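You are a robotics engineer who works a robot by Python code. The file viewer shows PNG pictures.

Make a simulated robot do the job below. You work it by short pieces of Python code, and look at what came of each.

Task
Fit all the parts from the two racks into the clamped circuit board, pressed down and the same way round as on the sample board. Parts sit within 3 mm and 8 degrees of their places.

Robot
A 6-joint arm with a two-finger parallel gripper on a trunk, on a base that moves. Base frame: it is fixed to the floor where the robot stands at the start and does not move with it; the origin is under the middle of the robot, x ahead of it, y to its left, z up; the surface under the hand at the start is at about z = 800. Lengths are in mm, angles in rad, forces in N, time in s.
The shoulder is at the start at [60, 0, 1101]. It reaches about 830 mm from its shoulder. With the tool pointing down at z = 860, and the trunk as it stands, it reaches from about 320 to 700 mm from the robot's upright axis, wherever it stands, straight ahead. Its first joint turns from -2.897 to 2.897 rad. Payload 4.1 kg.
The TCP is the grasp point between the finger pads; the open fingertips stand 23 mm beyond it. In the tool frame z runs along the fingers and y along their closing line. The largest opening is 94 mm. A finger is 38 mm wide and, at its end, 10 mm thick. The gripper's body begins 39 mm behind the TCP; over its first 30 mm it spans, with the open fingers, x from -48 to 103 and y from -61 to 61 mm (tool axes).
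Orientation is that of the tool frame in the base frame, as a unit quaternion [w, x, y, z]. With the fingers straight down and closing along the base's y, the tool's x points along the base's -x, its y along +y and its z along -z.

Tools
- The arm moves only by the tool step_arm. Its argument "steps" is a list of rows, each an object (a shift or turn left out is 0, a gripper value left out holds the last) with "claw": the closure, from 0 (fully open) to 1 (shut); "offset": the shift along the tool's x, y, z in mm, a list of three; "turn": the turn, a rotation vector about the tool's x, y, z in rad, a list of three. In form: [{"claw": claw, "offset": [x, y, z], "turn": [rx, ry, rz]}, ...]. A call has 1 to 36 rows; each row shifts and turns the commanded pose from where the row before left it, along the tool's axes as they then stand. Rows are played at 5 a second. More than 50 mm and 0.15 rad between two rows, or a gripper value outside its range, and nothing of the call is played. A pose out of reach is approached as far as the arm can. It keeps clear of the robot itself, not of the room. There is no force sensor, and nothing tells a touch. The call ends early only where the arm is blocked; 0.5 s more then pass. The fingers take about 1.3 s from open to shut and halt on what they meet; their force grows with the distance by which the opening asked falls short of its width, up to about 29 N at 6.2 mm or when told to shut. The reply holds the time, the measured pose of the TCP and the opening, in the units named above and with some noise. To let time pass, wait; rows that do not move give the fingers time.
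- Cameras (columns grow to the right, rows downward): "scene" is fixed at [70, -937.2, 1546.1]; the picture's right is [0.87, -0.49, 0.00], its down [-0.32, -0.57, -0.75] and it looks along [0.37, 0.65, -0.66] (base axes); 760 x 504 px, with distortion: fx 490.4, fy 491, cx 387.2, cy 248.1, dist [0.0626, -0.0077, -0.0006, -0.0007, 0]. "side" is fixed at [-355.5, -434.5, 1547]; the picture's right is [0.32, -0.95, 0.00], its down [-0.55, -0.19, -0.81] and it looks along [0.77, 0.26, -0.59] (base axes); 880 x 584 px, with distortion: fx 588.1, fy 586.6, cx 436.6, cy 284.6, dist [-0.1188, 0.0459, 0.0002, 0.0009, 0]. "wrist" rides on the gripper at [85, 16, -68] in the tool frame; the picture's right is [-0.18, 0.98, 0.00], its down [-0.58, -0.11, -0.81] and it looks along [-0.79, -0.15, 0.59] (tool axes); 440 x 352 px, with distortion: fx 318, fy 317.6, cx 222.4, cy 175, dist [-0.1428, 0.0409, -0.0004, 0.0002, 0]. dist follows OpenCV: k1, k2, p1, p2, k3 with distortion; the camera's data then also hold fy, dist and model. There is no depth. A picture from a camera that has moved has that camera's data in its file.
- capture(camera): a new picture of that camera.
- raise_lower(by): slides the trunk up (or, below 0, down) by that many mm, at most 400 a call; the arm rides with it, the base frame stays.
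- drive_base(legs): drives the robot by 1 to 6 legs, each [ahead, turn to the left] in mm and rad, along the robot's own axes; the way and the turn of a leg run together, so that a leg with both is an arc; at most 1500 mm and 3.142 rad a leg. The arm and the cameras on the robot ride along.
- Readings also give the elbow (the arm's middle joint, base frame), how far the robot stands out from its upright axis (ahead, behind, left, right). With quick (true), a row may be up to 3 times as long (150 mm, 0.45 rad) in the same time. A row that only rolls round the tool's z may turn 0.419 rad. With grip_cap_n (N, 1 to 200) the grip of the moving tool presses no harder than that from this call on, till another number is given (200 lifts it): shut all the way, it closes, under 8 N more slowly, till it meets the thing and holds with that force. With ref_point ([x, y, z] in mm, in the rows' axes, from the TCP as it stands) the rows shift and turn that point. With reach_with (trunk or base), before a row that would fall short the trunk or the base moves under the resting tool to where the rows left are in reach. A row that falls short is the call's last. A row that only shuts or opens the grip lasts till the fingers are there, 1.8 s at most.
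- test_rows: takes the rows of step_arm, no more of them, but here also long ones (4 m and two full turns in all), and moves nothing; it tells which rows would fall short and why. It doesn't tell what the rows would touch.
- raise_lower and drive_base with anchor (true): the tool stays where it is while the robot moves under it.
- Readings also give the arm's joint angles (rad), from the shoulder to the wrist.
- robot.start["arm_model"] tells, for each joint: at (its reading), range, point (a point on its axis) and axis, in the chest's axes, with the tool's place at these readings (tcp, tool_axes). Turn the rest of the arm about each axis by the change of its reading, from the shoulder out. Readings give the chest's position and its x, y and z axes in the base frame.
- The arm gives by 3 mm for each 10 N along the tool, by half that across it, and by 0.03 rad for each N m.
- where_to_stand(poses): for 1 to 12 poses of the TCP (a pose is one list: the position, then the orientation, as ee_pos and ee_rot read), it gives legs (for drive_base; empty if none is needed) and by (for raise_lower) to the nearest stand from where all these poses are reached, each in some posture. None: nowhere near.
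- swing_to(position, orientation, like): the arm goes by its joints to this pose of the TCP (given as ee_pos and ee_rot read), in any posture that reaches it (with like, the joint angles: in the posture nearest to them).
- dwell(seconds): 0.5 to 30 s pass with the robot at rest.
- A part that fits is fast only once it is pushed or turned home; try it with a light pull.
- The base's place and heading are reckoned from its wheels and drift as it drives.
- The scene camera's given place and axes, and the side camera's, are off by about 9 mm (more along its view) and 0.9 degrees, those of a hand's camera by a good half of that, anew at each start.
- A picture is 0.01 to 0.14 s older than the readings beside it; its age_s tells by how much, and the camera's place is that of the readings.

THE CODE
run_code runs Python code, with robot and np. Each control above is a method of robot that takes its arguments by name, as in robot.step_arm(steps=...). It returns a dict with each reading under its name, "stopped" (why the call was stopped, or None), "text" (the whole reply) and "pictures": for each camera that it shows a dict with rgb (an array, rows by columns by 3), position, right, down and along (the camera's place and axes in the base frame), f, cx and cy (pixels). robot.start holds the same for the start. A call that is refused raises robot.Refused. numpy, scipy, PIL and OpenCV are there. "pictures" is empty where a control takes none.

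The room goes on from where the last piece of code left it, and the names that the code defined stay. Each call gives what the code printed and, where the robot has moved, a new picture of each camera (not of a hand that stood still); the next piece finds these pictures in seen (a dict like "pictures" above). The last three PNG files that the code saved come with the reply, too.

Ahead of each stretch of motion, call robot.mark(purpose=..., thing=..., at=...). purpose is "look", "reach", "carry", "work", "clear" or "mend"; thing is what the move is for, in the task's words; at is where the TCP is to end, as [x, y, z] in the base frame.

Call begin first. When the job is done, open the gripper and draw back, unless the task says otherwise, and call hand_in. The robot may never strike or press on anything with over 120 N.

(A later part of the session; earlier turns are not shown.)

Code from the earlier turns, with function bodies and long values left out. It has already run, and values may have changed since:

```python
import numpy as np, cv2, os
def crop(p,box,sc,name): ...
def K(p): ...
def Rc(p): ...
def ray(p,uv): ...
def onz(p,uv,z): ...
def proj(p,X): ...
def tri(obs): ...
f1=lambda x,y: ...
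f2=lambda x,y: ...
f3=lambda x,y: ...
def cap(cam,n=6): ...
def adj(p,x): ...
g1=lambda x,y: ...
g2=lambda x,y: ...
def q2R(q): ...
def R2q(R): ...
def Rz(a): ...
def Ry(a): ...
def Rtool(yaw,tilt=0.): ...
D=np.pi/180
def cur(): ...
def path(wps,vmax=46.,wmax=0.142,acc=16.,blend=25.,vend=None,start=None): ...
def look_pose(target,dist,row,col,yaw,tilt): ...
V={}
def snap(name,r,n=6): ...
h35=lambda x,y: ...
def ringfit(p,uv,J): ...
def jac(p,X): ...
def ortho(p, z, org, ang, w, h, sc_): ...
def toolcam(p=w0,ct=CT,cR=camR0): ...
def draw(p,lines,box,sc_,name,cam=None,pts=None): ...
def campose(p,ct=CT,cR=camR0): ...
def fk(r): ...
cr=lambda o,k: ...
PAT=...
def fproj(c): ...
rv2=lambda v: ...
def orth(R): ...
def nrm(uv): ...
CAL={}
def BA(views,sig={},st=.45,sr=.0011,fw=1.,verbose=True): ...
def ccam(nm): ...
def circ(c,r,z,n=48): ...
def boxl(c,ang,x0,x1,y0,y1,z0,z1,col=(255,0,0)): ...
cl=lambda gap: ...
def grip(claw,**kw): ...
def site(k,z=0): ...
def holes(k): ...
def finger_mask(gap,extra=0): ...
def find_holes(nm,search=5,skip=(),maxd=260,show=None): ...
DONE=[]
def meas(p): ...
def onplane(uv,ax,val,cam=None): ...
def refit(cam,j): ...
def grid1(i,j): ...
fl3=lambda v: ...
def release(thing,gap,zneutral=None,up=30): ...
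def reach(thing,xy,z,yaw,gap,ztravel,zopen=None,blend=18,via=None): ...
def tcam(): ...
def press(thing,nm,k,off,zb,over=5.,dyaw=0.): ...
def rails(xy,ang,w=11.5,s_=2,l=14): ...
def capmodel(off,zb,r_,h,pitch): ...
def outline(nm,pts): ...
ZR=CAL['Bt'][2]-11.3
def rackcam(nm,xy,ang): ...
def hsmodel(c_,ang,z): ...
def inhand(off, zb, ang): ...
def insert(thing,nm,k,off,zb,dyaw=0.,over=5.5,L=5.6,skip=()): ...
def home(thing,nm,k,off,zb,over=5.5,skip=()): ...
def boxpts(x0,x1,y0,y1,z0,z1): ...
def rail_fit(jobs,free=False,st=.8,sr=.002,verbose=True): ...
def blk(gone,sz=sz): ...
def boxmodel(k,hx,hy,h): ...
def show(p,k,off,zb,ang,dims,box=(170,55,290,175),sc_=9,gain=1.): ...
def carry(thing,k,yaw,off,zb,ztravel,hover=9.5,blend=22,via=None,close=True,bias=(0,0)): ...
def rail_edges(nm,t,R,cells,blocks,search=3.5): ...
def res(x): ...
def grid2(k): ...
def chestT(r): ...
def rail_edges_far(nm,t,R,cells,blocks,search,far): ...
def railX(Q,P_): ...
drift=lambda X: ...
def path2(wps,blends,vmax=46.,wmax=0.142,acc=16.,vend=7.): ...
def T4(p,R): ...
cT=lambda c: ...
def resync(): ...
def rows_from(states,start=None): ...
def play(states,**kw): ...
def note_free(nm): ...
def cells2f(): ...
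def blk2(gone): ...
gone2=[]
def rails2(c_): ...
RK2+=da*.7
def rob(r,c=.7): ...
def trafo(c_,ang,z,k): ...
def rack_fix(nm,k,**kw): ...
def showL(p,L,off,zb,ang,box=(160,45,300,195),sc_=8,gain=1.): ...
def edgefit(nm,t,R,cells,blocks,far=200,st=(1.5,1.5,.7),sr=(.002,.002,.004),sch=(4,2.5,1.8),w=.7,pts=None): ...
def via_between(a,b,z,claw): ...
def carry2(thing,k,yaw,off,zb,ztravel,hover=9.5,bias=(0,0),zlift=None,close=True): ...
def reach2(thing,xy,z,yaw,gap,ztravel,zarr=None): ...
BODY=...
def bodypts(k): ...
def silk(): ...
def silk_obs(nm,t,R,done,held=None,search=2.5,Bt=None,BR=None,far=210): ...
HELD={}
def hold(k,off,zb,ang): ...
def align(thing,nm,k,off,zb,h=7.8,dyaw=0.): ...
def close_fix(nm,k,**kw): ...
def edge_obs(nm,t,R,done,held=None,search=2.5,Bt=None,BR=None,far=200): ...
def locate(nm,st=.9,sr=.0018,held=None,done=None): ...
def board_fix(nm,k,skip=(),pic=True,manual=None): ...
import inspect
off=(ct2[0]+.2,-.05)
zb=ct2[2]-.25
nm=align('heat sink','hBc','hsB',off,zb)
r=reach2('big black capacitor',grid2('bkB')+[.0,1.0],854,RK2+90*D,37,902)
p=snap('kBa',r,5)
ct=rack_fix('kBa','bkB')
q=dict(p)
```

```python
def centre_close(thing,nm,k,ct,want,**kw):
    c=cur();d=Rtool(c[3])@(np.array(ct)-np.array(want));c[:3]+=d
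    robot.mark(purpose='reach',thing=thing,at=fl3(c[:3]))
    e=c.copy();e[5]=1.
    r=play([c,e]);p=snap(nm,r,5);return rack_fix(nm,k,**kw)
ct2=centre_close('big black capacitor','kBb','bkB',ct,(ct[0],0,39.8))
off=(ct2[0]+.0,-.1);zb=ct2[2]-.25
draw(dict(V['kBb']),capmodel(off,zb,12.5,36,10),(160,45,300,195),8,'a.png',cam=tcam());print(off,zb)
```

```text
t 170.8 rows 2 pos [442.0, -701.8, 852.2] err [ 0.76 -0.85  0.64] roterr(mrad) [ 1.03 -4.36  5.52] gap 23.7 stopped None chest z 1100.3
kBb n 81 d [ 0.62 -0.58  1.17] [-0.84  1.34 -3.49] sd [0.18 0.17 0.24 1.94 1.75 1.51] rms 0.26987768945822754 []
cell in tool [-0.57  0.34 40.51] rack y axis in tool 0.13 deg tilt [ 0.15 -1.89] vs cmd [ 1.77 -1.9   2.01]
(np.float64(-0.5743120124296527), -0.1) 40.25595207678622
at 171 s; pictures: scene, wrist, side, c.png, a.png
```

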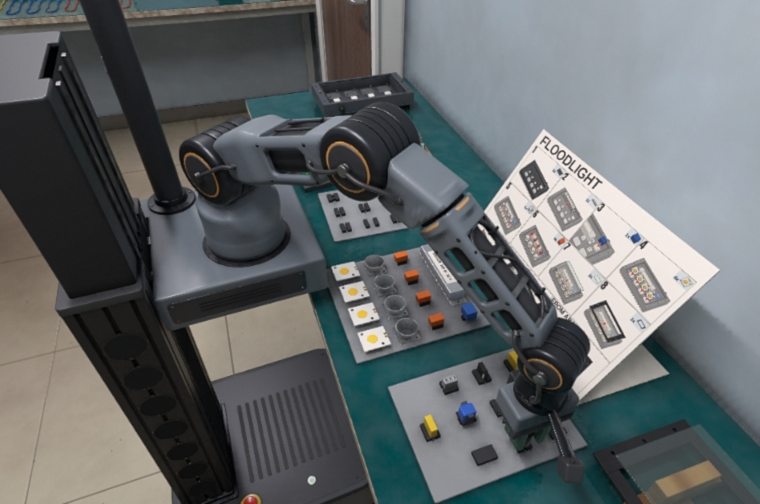

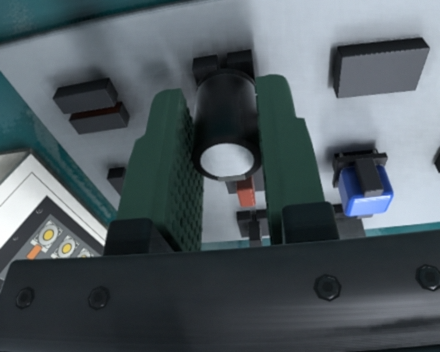

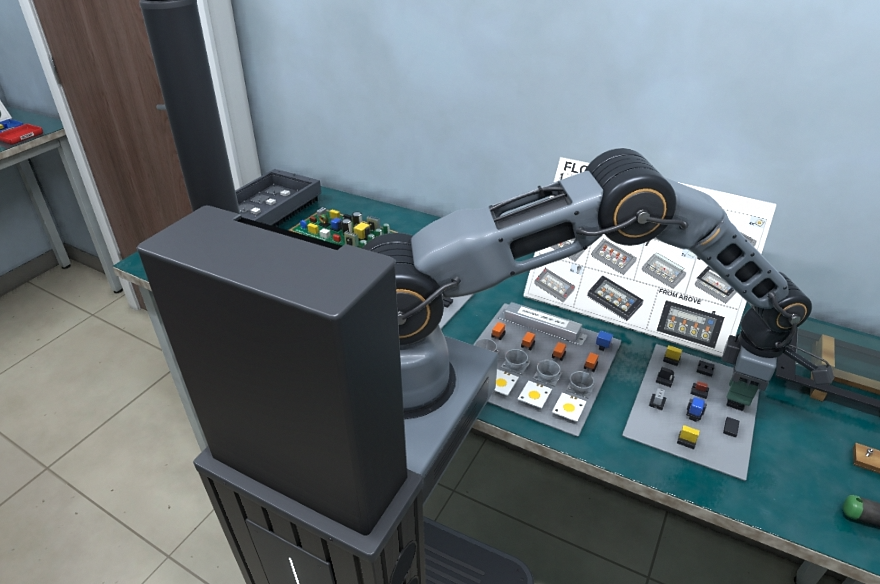

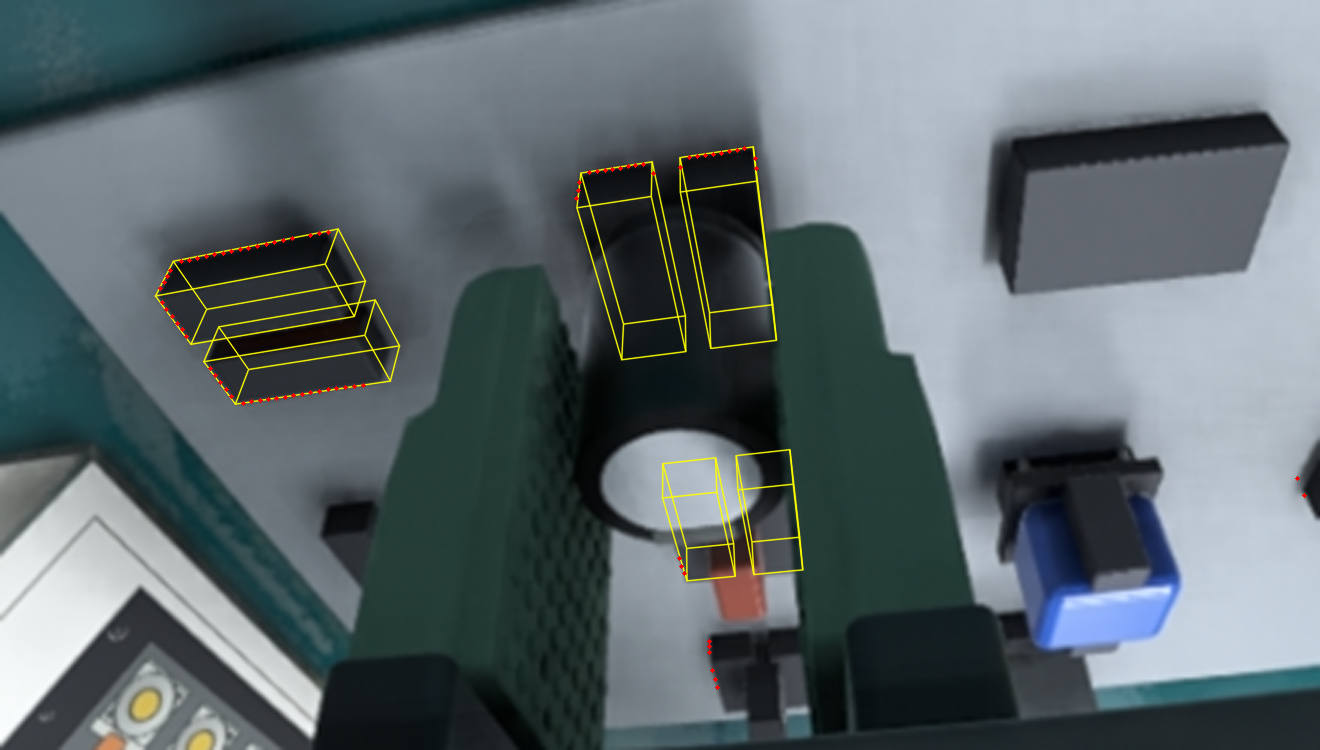

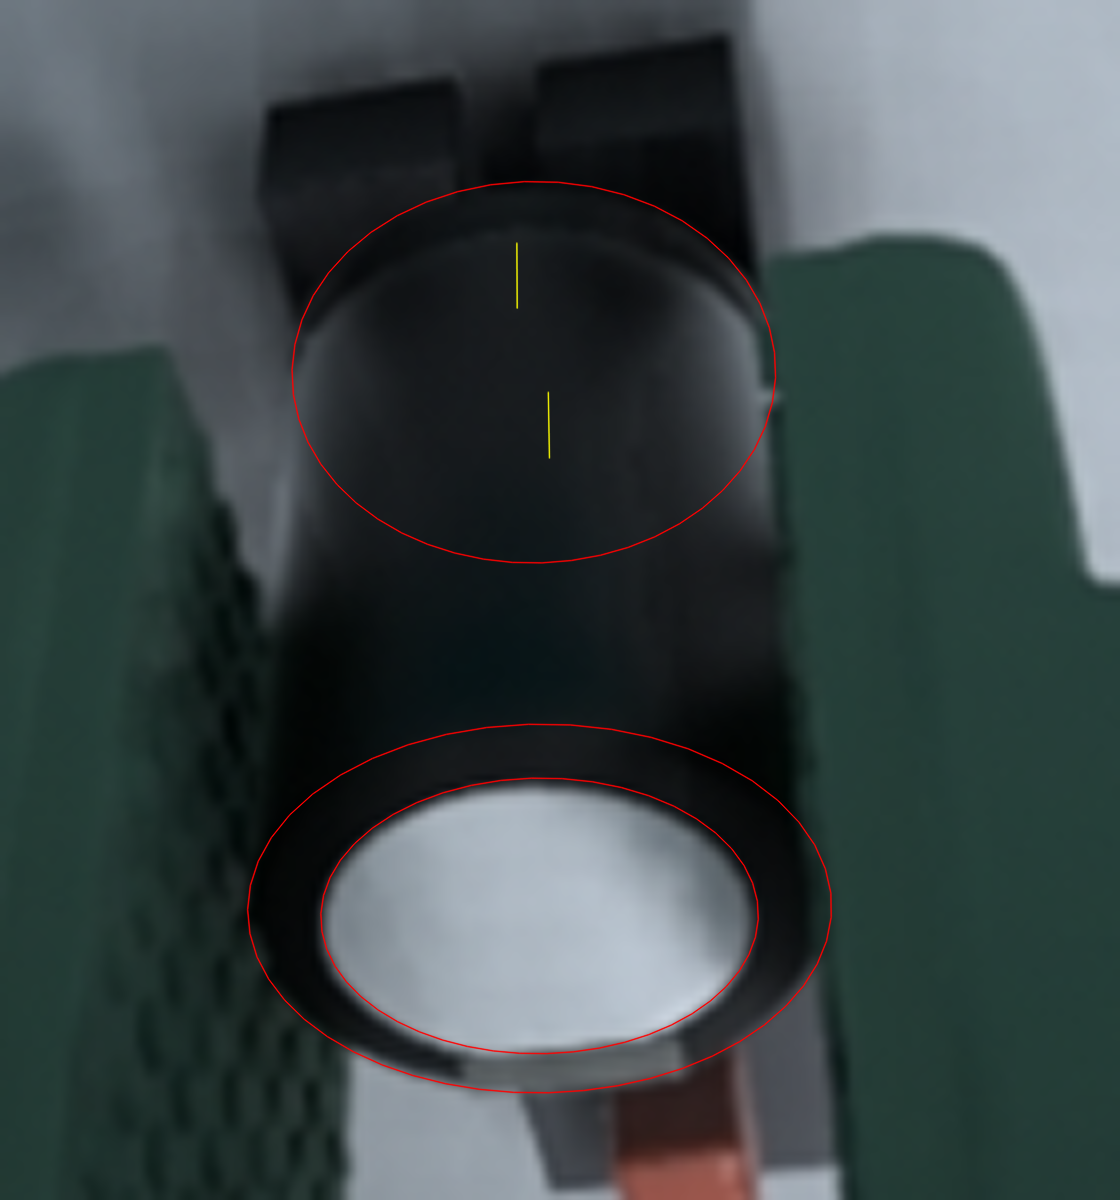

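```python
r=carry2('big black capacitor','bkM',CAL['Ba']-90*D,off,zb,915,hover=9.5,close=False,bias=(0,.7))
p=snap('kBc',r,5);note_free('kBc');hold('bkM',off,zb,90*D)
sv=board_fix('kBc','bkM');print('offset',sv[:2]-off,'height',sv[2]-zb)
q=dict(p);q['rgb']=np.clip(p['f32']*1.3,0,255).astype(np.uint8);draw(q,capmodel(off,zb,12.5,36,10),(160,45,300,195),8,'a.png',cam=tcam())
```

```text
t 176.9 rows 28 pos [496.1, 217.7, 874.4] err [-0.49  0.59  0.28] roterr(mrad) [-0.1  -2.83  4.85] gap 23.7 stopped None chest z 1100.3
kBc holes 1 of 1 shift px [-3.05 -0.96] ['blueT0']
kBc located [497.16 216.2  874.51] d [ 0.83 -0.9  -0.63] [-0.51 -1.02 -0.15] holes rms 0.04 lines n 84 rms 0.13 sd [0.08 0.09 0.12] vs cmd [ 0.57 -0.9   0.39]
site in tool [-0.46 -0.93 50.14] board y axis angle in tool 0.29 deg tilt mrad [1.25 5.  ]
offset [ 0.12 -0.83] height 9.882686202834677
at 177 s; pictures: scene, wrist, side, c.png, a.png
```

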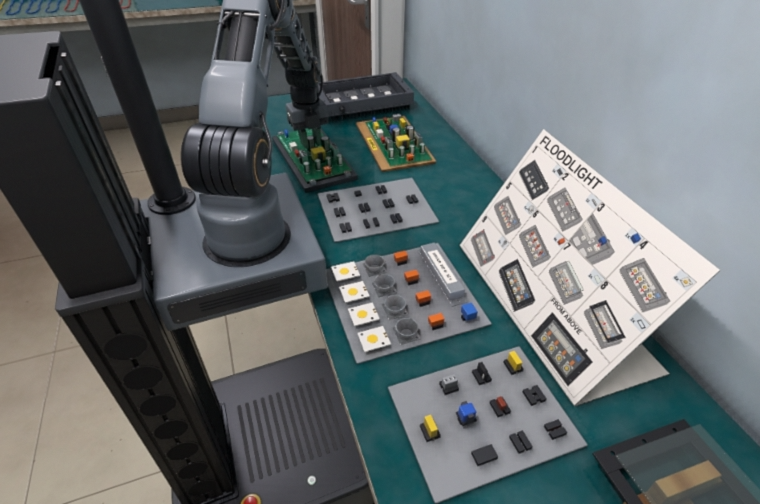

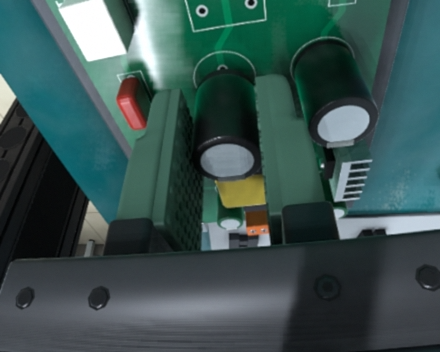

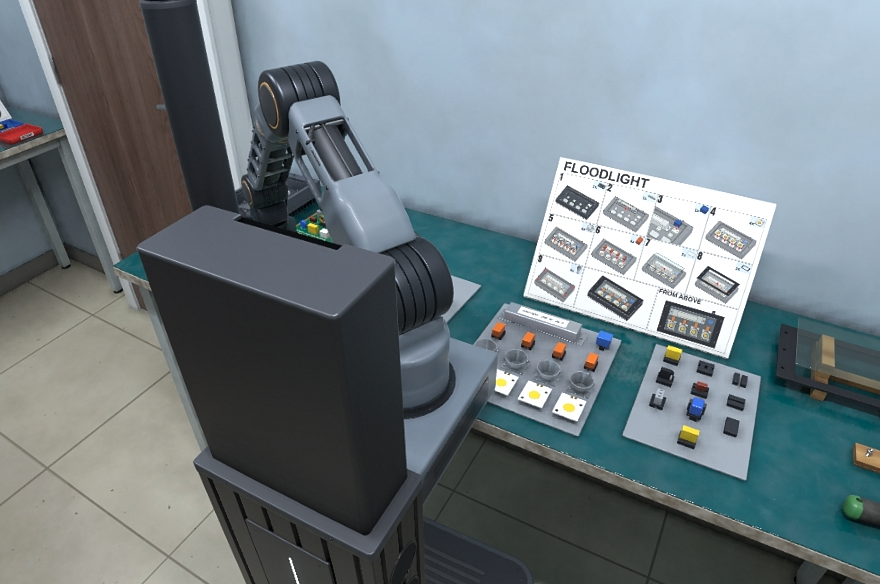

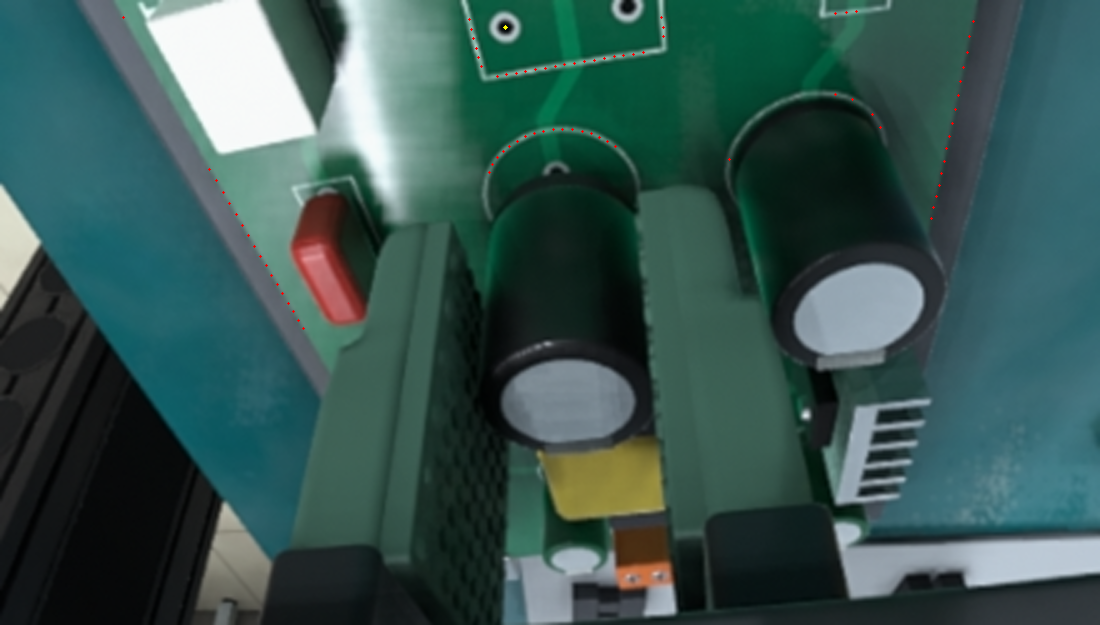

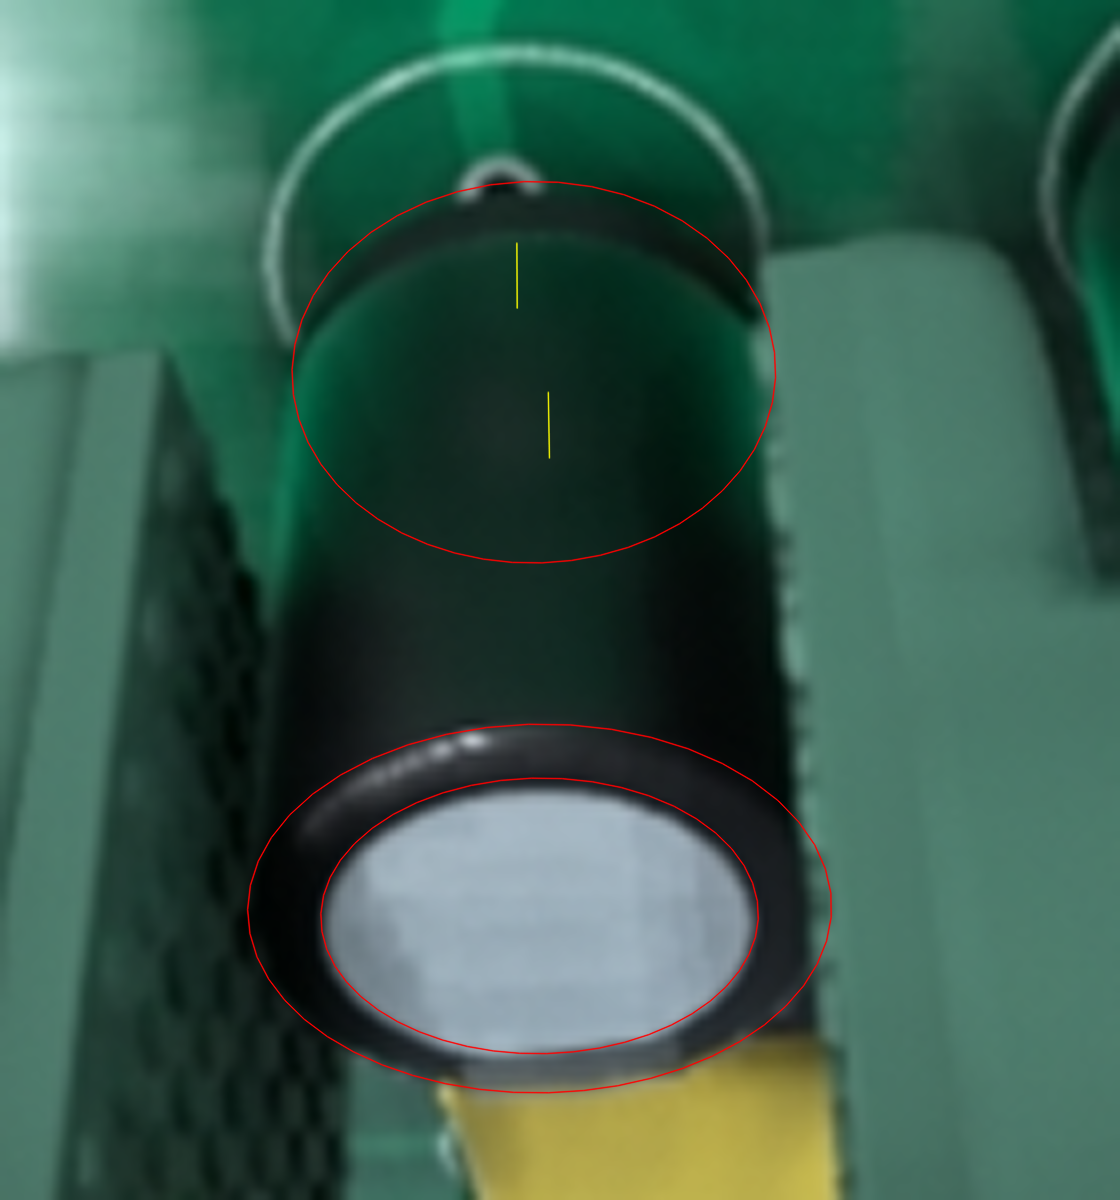

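```python
off=(off[0]-.1,-.1)
p,sv=insert('big black capacitor','kBc','bkM',off,zb,over=6)
q=dict(p);q['rgb']=np.clip(p['f32']*1.3,0,255).astype(np.uint8);draw(q,capmodel(off,zb,12.5,36,10),(160,45,300,195),8,'a.png',cam=tcam())
```

```text
correction [-0.77  0.28 -9.89]
t 177.8 rows 3 pos [494.9, 217.6, 869.1] err [-0.92  0.22  2.47] roterr(mrad) [ 2.62 -5.76  6.31] gap 23.7 stopped None chest z 1100.5
kBc1 holes 2 of 2 shift px [-1.8  -1.83] ['blueT0', 'blueT2']
kBc1 located [496.15 216.05 868.68] d [ 0.38 -1.   -0.46] [-0.71 -0.65 -0.78] holes rms 0.04 lines n 83 rms 0.12 sd [0.06 0.08 0.1 ] vs cmd [ 0.33 -1.34  2.04]
site in tool [-0.3   0.   44.31] board y axis angle in tool 0.29 deg tilt mrad [2.8  7.06]
height over seat 4.06 offset [0.38 0.1 ]
t 178.6 rows 2 pos [495.0, 216.5, 864.1] err [-0.82 -0.88  5.87] roterr(mrad) [ 5.44 -5.86  4.85] gap 23.7 stopped None chest z 1100.6
kBc2 holes 2 of 2 shift px [-2.91 -0.52] ['blueT0', 'blueT2']
kBc2 located [496.18 215.91 863.56] d [ 0.85 -0.56 -0.32] [-0.17 -1.4   0.08] holes rms 0.05 lines n 75 rms 0.11 sd [0.06 0.08 0.09] vs cmd [ 0.35 -1.47  5.33]
site in tool [-0.23 -0.03 39.2 ] board y axis angle in tool 0.23 deg tilt mrad [4.8  7.82]
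height over seat -1.05 offset [0.44 0.07]
at 179 s; pictures: scene, wrist, side, c.png, a.png
```

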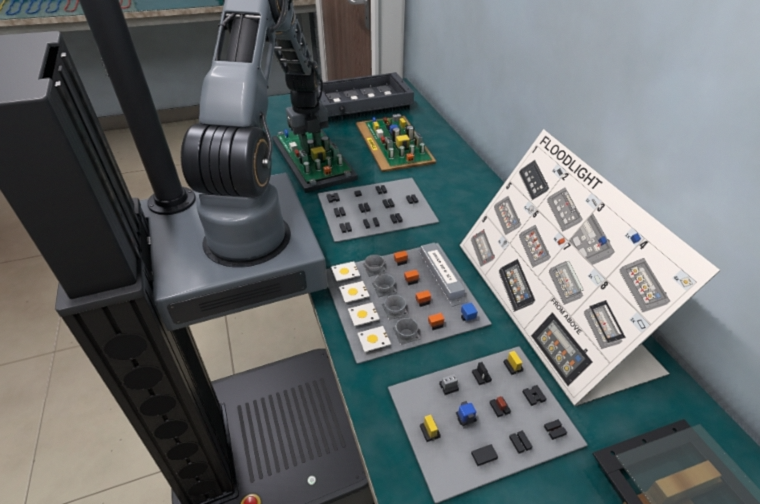

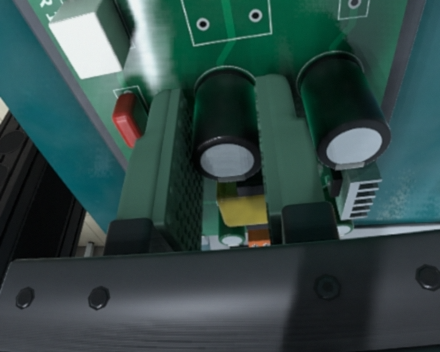

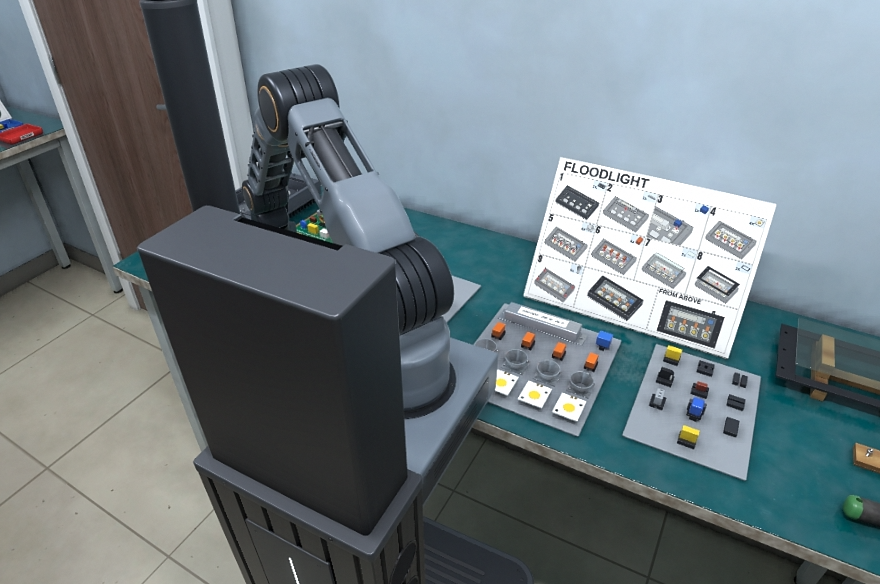

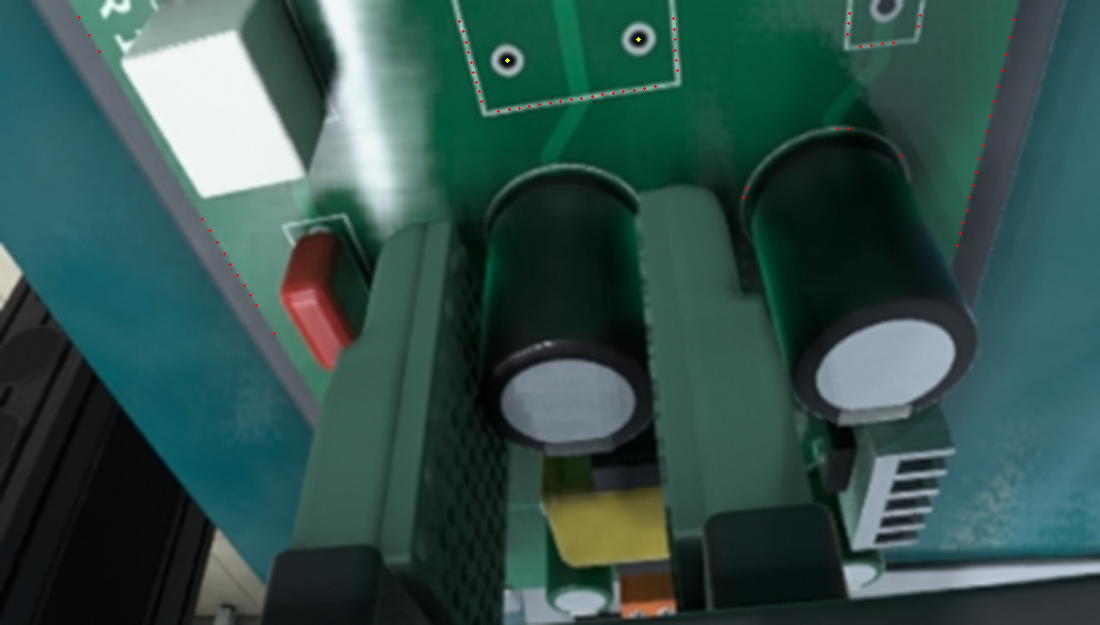

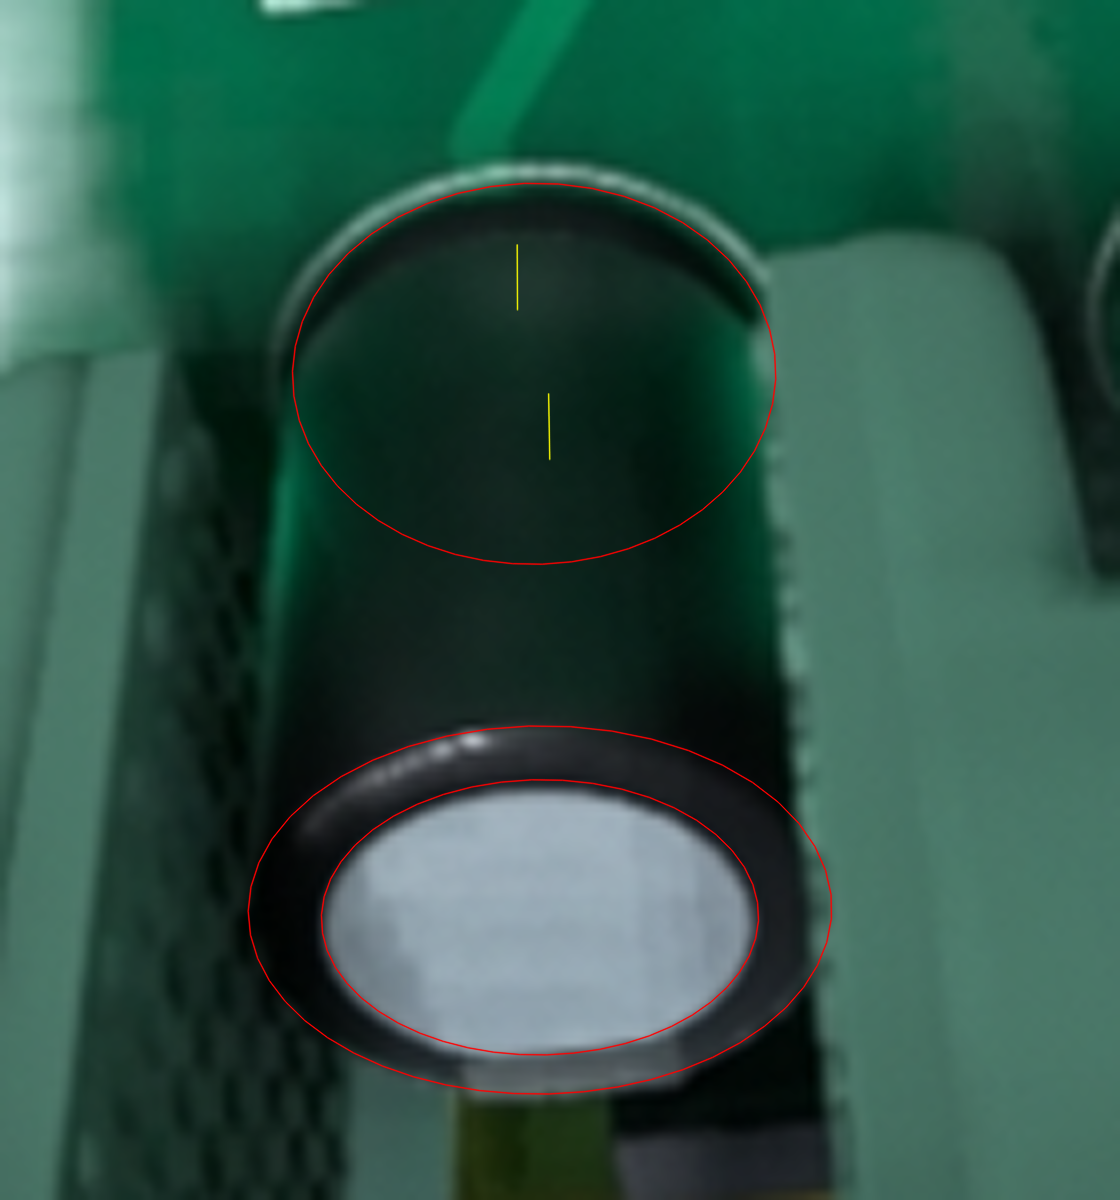

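```python
L=[]
for k in ['bkM','bkF']:
    s=site(k);L+=[(circ(s[:2],12.5,s[2]+36),(255,0,0)),(circ(s[:2],9.3,s[2]+36),(255,255,0)),(circ(s[:2],12.5,s[2]),(255,0,0))]
draw(ccam('kBc2'),L,(180,40,400,195),6,'a.png')
```

```text
at 179 s; pictures: a.png
```

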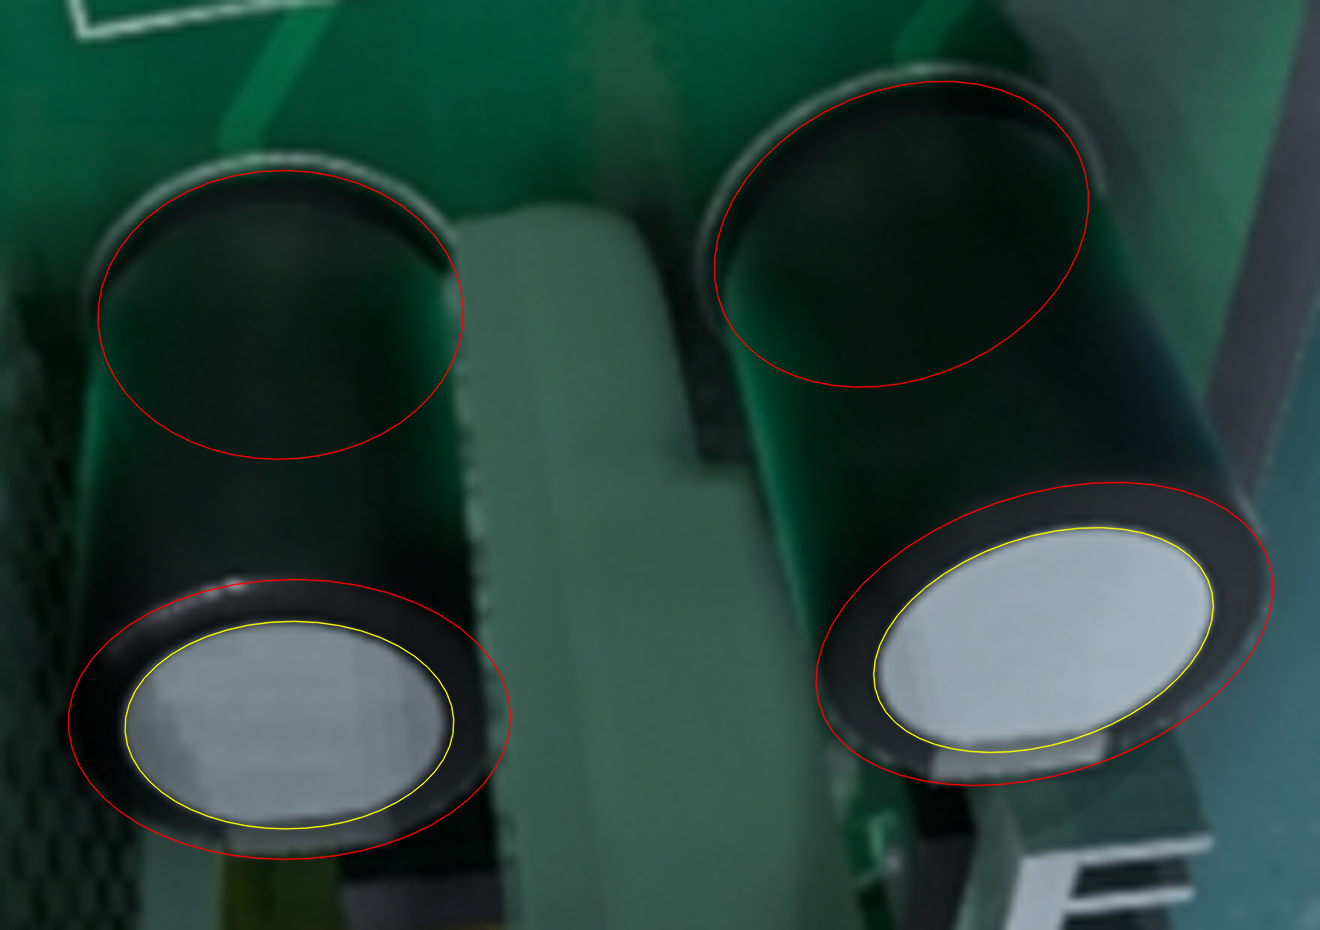

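```python
release('big black capacitor',29.5,CAL['neutral']-.9);DONE.append('bkM');gone2.append('bkB');HELD.clear();resync()
r=reach2('blue transformer',grid2('blueT')+[-.5,1.2],845,RK2-90*D,36,902)
p=snap('bTa',r,5);note_free('bTa');ct=rack_fix('bTa','blueT')
showL(p,trafo((0,0),0,0,'blueT'),ct[:2],ct[2],90*D)
```

```text
t 179.5 rows 2 pos [495.1, 217.8, 862.9] err [-0.72  0.42 -0.43] roterr(mrad) [-1.15  7.12  6.31] gap 29.9 stopped None chest z 1101.1
resync [-0.11 -0.08  0.17] [ 0.13 -0.5   0.4 ] shift now [-0.16 -0.09  0.18] rms 0.942018264998801
t 184.9 rows 25 pos [393.4, -630.3, 845.1] err [ 0.86 -1.41  0.1 ] roterr(mrad) [0.26 2.82 2.7 ] gap 35.8 stopped None chest z 1101.1
bTa n 106 d [ 0.94  0.27 -0.37] [-0.24 -0.28 -2.91] sd [0.13 0.09 0.1  1.6  1.54 1.15] rms 0.14127519685046225 []
cell in tool [ 0.07 -1.42 32.71] rack y axis in tool 0.04 deg tilt [-0.9  -1.69] vs cmd [ 1.94 -1.5   0.77]
at 185 s; pictures: scene, wrist, side, c.png, a.png
```

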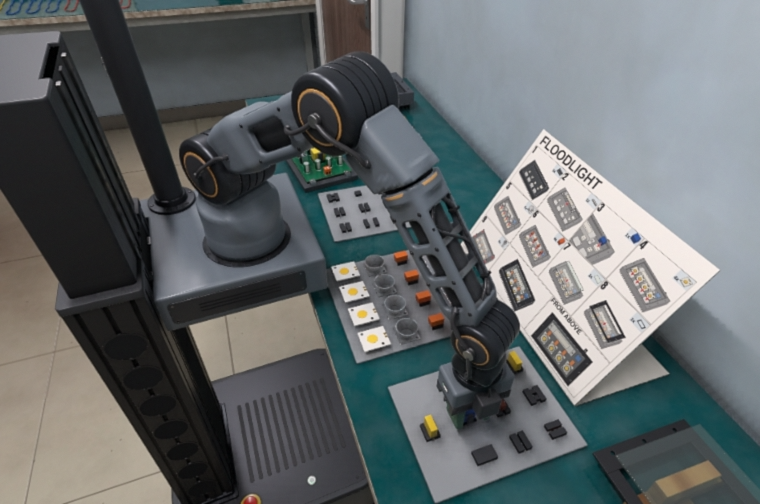

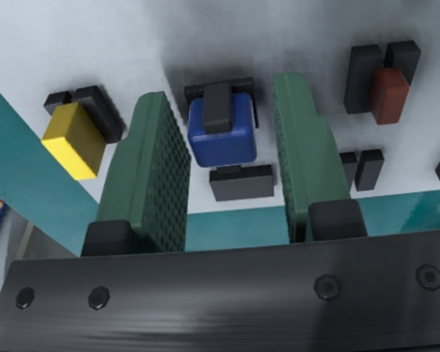

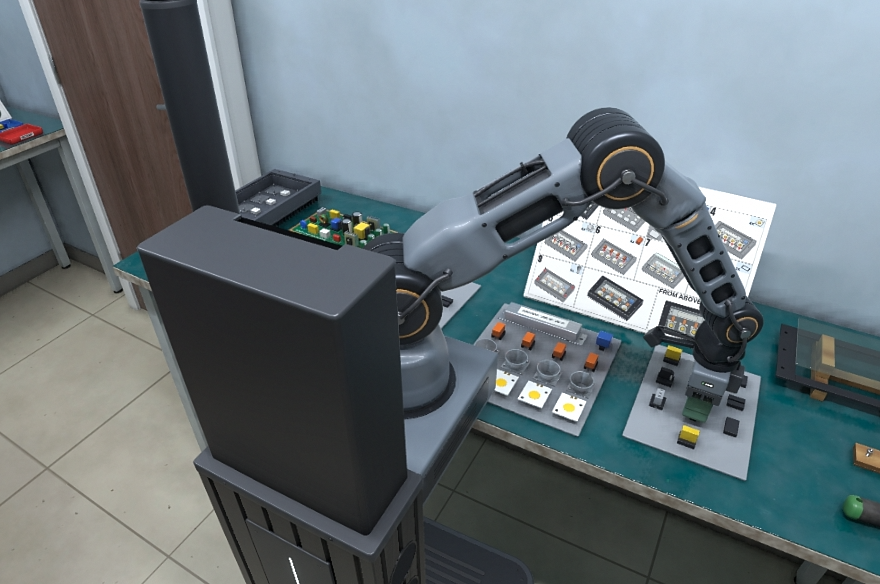

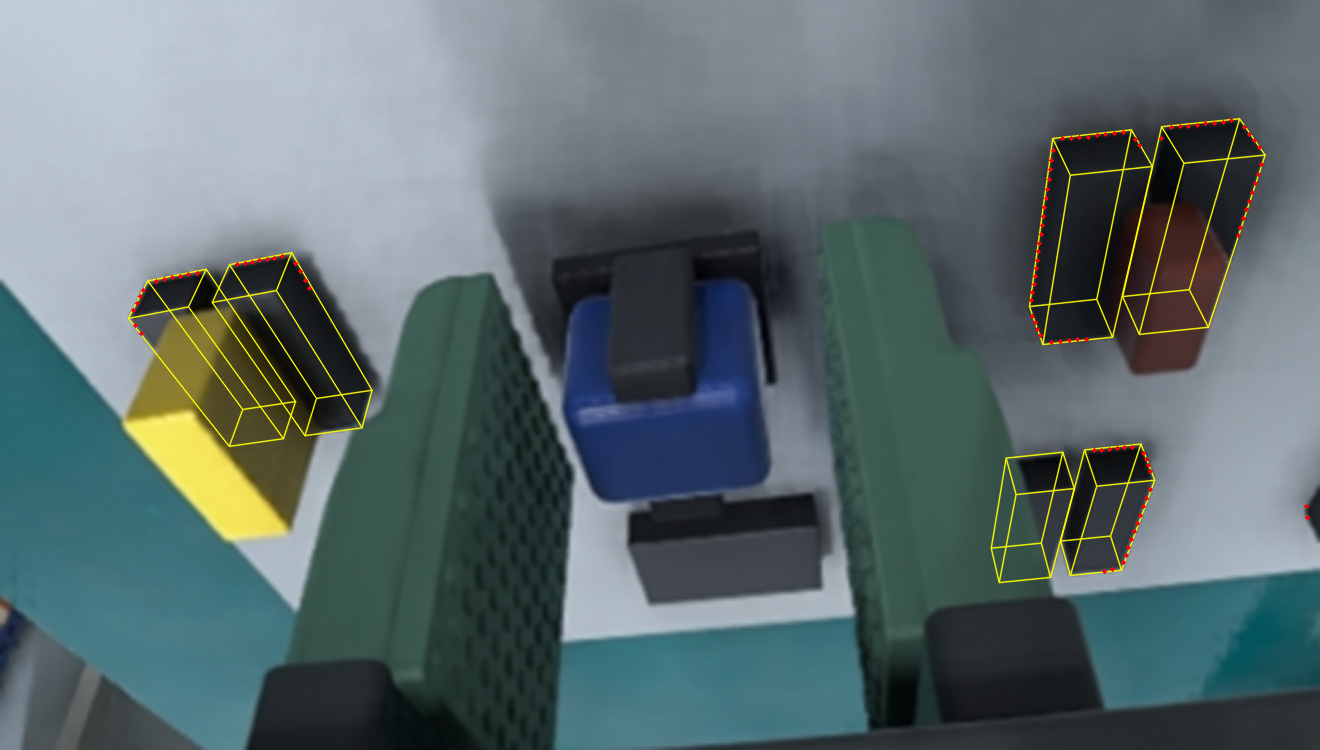

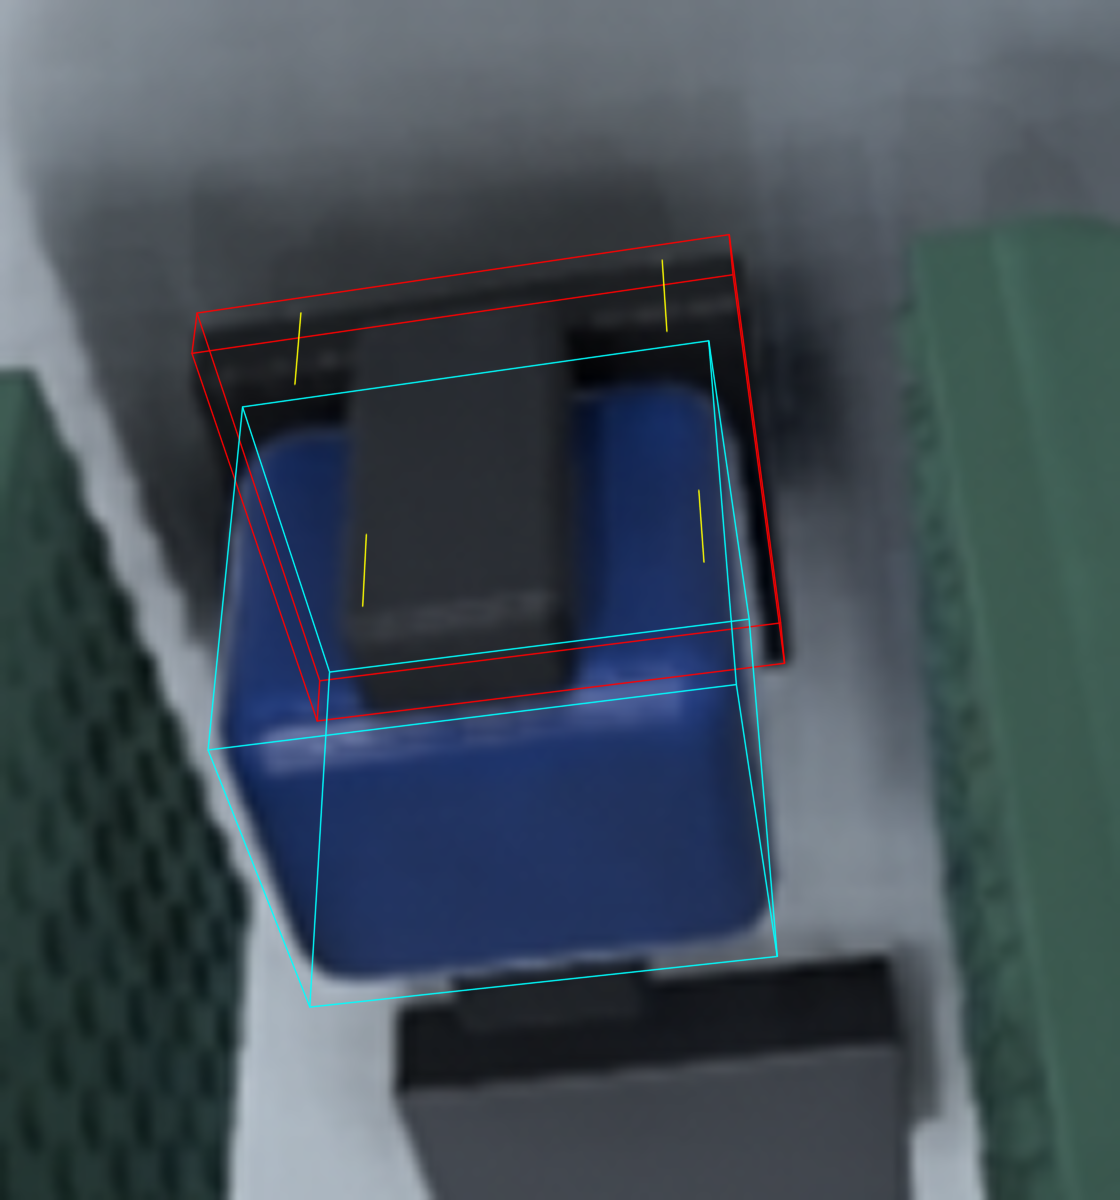

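```python
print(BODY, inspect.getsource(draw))
g=grid2('blueT')
def trafo2(c_,ang,z,bx=12.5,by=12,z0=0,z1=3,cx_=11,cy_=9,h=25,k='blueT'):
    R=Rz(ang);f=lambda q:np.array(q,float)@R.T+[c_[0],c_[1],0]
    return boxl(c_,ang,-bx,bx,-by,by,z+z0,z+z1)+boxl(c_,ang,-cx_,cx_,-cy_,cy_,z+z1,z+h,(0,255,255))+[(f([[x_,y_,z],[x_,y_,z-5.6]]),(255,255,0)) for x_,y_ in PAT[k]]
ims=[]
for nm,box in [('kBb',(320,135,410,225)),('yTa',None),('bTa',(170,65,270,185))]:
    q=ccam(nm);q['rgb']=np.clip((q['f32']/255)**.7*255*1.1,0,255).astype(np.uint8)
    if box is None:
        u=proj(q,np.array([[g[0],g[1],ZR+10]]))[0];print(nm,u);continue
    draw(q,trafo2(g,RK2,ZR,12.5,12.5),box,10,f'{nm}.png')
q=ccam('kBb');q['rgb']=np.clip((q['f32']/255)**.7*255*1.1,0,255).astype(np.uint8);crop(q,(320,135,410,225),10,'x.png')
```

```text
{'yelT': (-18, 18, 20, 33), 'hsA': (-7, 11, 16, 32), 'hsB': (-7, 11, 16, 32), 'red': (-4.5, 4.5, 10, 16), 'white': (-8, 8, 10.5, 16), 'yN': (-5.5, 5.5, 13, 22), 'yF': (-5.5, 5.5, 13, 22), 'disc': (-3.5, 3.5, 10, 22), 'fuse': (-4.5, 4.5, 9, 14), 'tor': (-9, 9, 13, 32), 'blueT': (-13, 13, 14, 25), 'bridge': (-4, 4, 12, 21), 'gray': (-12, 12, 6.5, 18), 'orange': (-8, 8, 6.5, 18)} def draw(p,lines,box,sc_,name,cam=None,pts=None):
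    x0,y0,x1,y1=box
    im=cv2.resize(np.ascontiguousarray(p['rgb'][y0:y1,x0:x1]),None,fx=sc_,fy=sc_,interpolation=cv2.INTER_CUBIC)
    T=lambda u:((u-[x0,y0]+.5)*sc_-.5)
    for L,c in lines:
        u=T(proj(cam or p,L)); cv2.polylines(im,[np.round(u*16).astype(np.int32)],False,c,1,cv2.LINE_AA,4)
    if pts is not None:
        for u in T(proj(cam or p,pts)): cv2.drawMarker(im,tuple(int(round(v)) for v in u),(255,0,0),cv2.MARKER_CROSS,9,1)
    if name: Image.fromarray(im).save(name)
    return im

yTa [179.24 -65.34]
at 185 s; pictures: kBb.png, bTa.png, x.png
```

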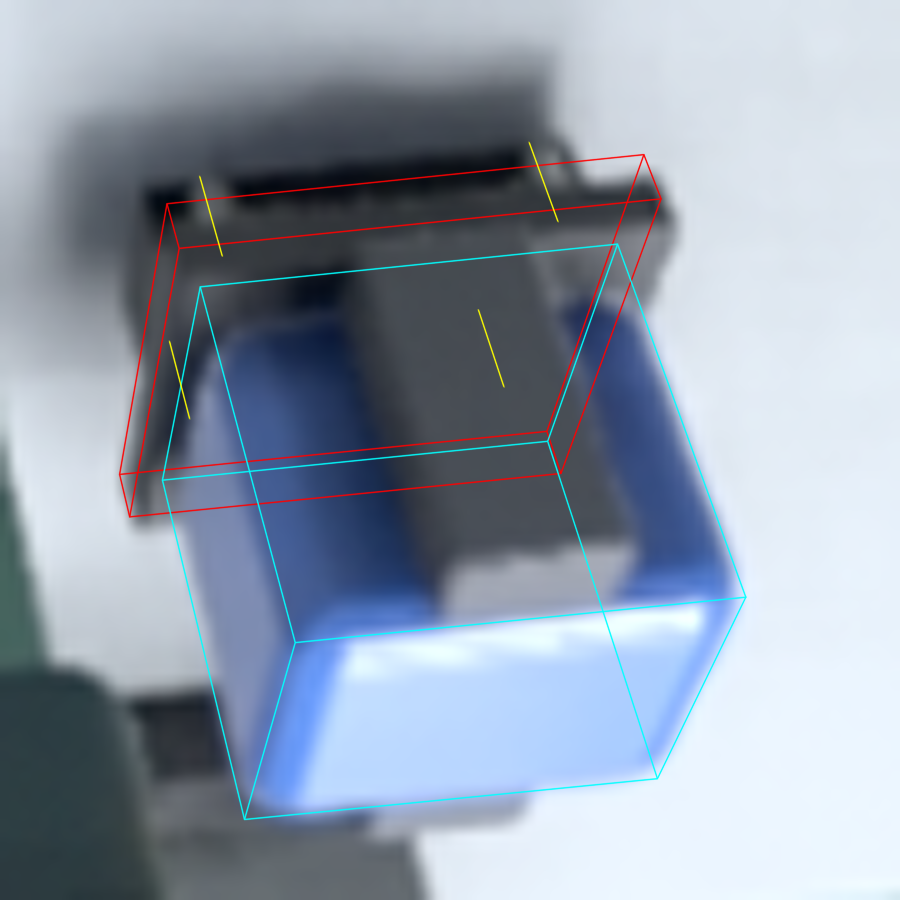

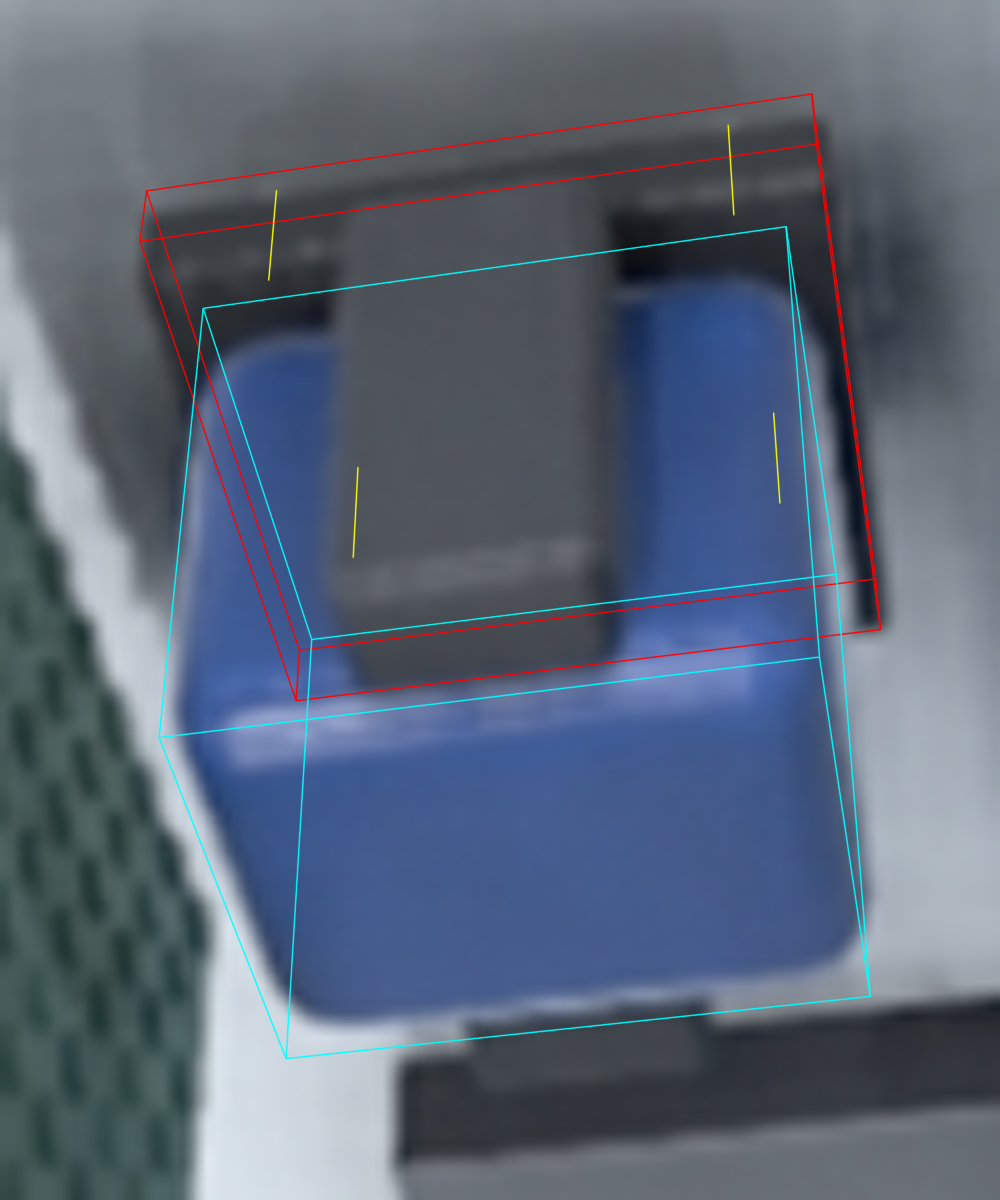

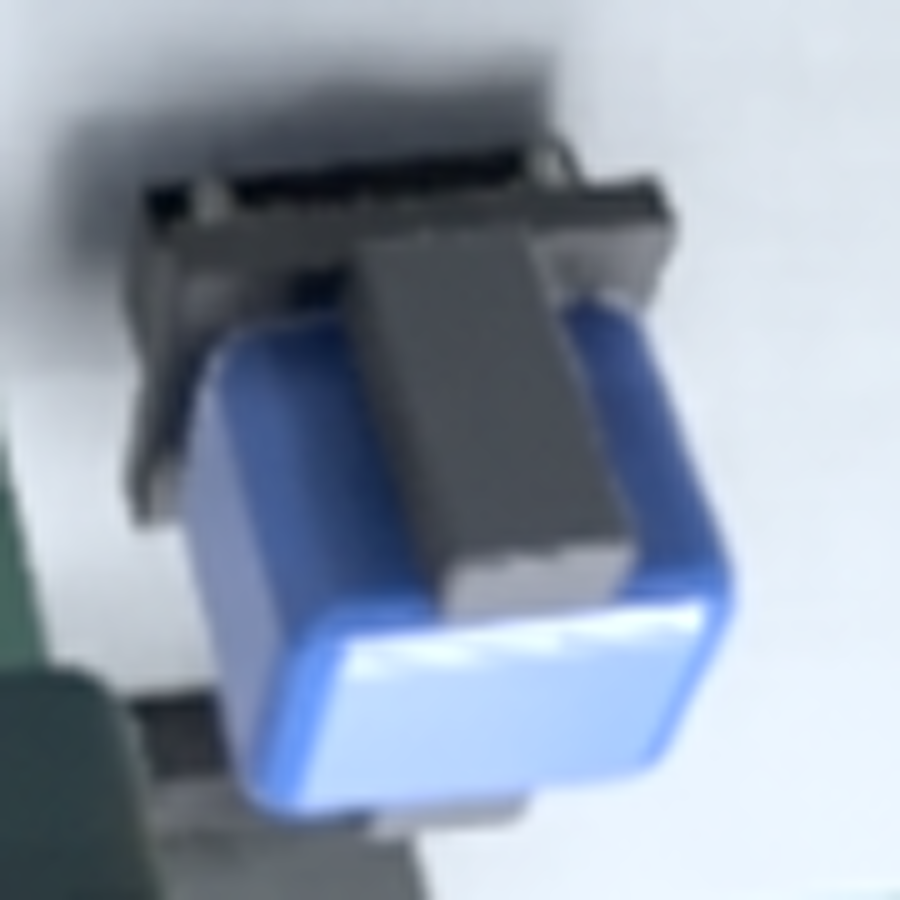

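```python
ct2=centre_close('blue transformer','bTb','blueT',ct,(ct[0],0,32.2))
off=(ct2[0]+.15,-.05);zb=ct2[2]-.3
TB=trafo2((0,0),0,0,12.6,12,.8,4.2)
showL(V['bTb'],TB,off,zb,90*D,box=(170,60,280,185),sc_=9,gain=1.7);print(off,zb)
```

```text
t 185.8 rows 2 pos [391.6, -629.6, 845.8] err [ 0.45 -0.97  1.31] roterr(mrad) [0.26 2.82 2.7 ] gap 21.7 stopped None chest z 1101.1
bTb n 128 d [ 1.16  0.6  -0.58] [-0.05 -1.1  -3.42] sd [0.13 0.09 0.1  1.4  1.52 1.15] rms 0.0852546850010851 []
cell in tool [-0.48  0.58 32.88] rack y axis in tool 0.04 deg tilt [-1.29 -1.4 ] vs cmd [ 1.46 -0.84  1.45]
(np.float64(-0.33018477944763225), -0.05) 32.575554356817726
at 186 s; pictures: scene, wrist, side, c.png, a.png
```

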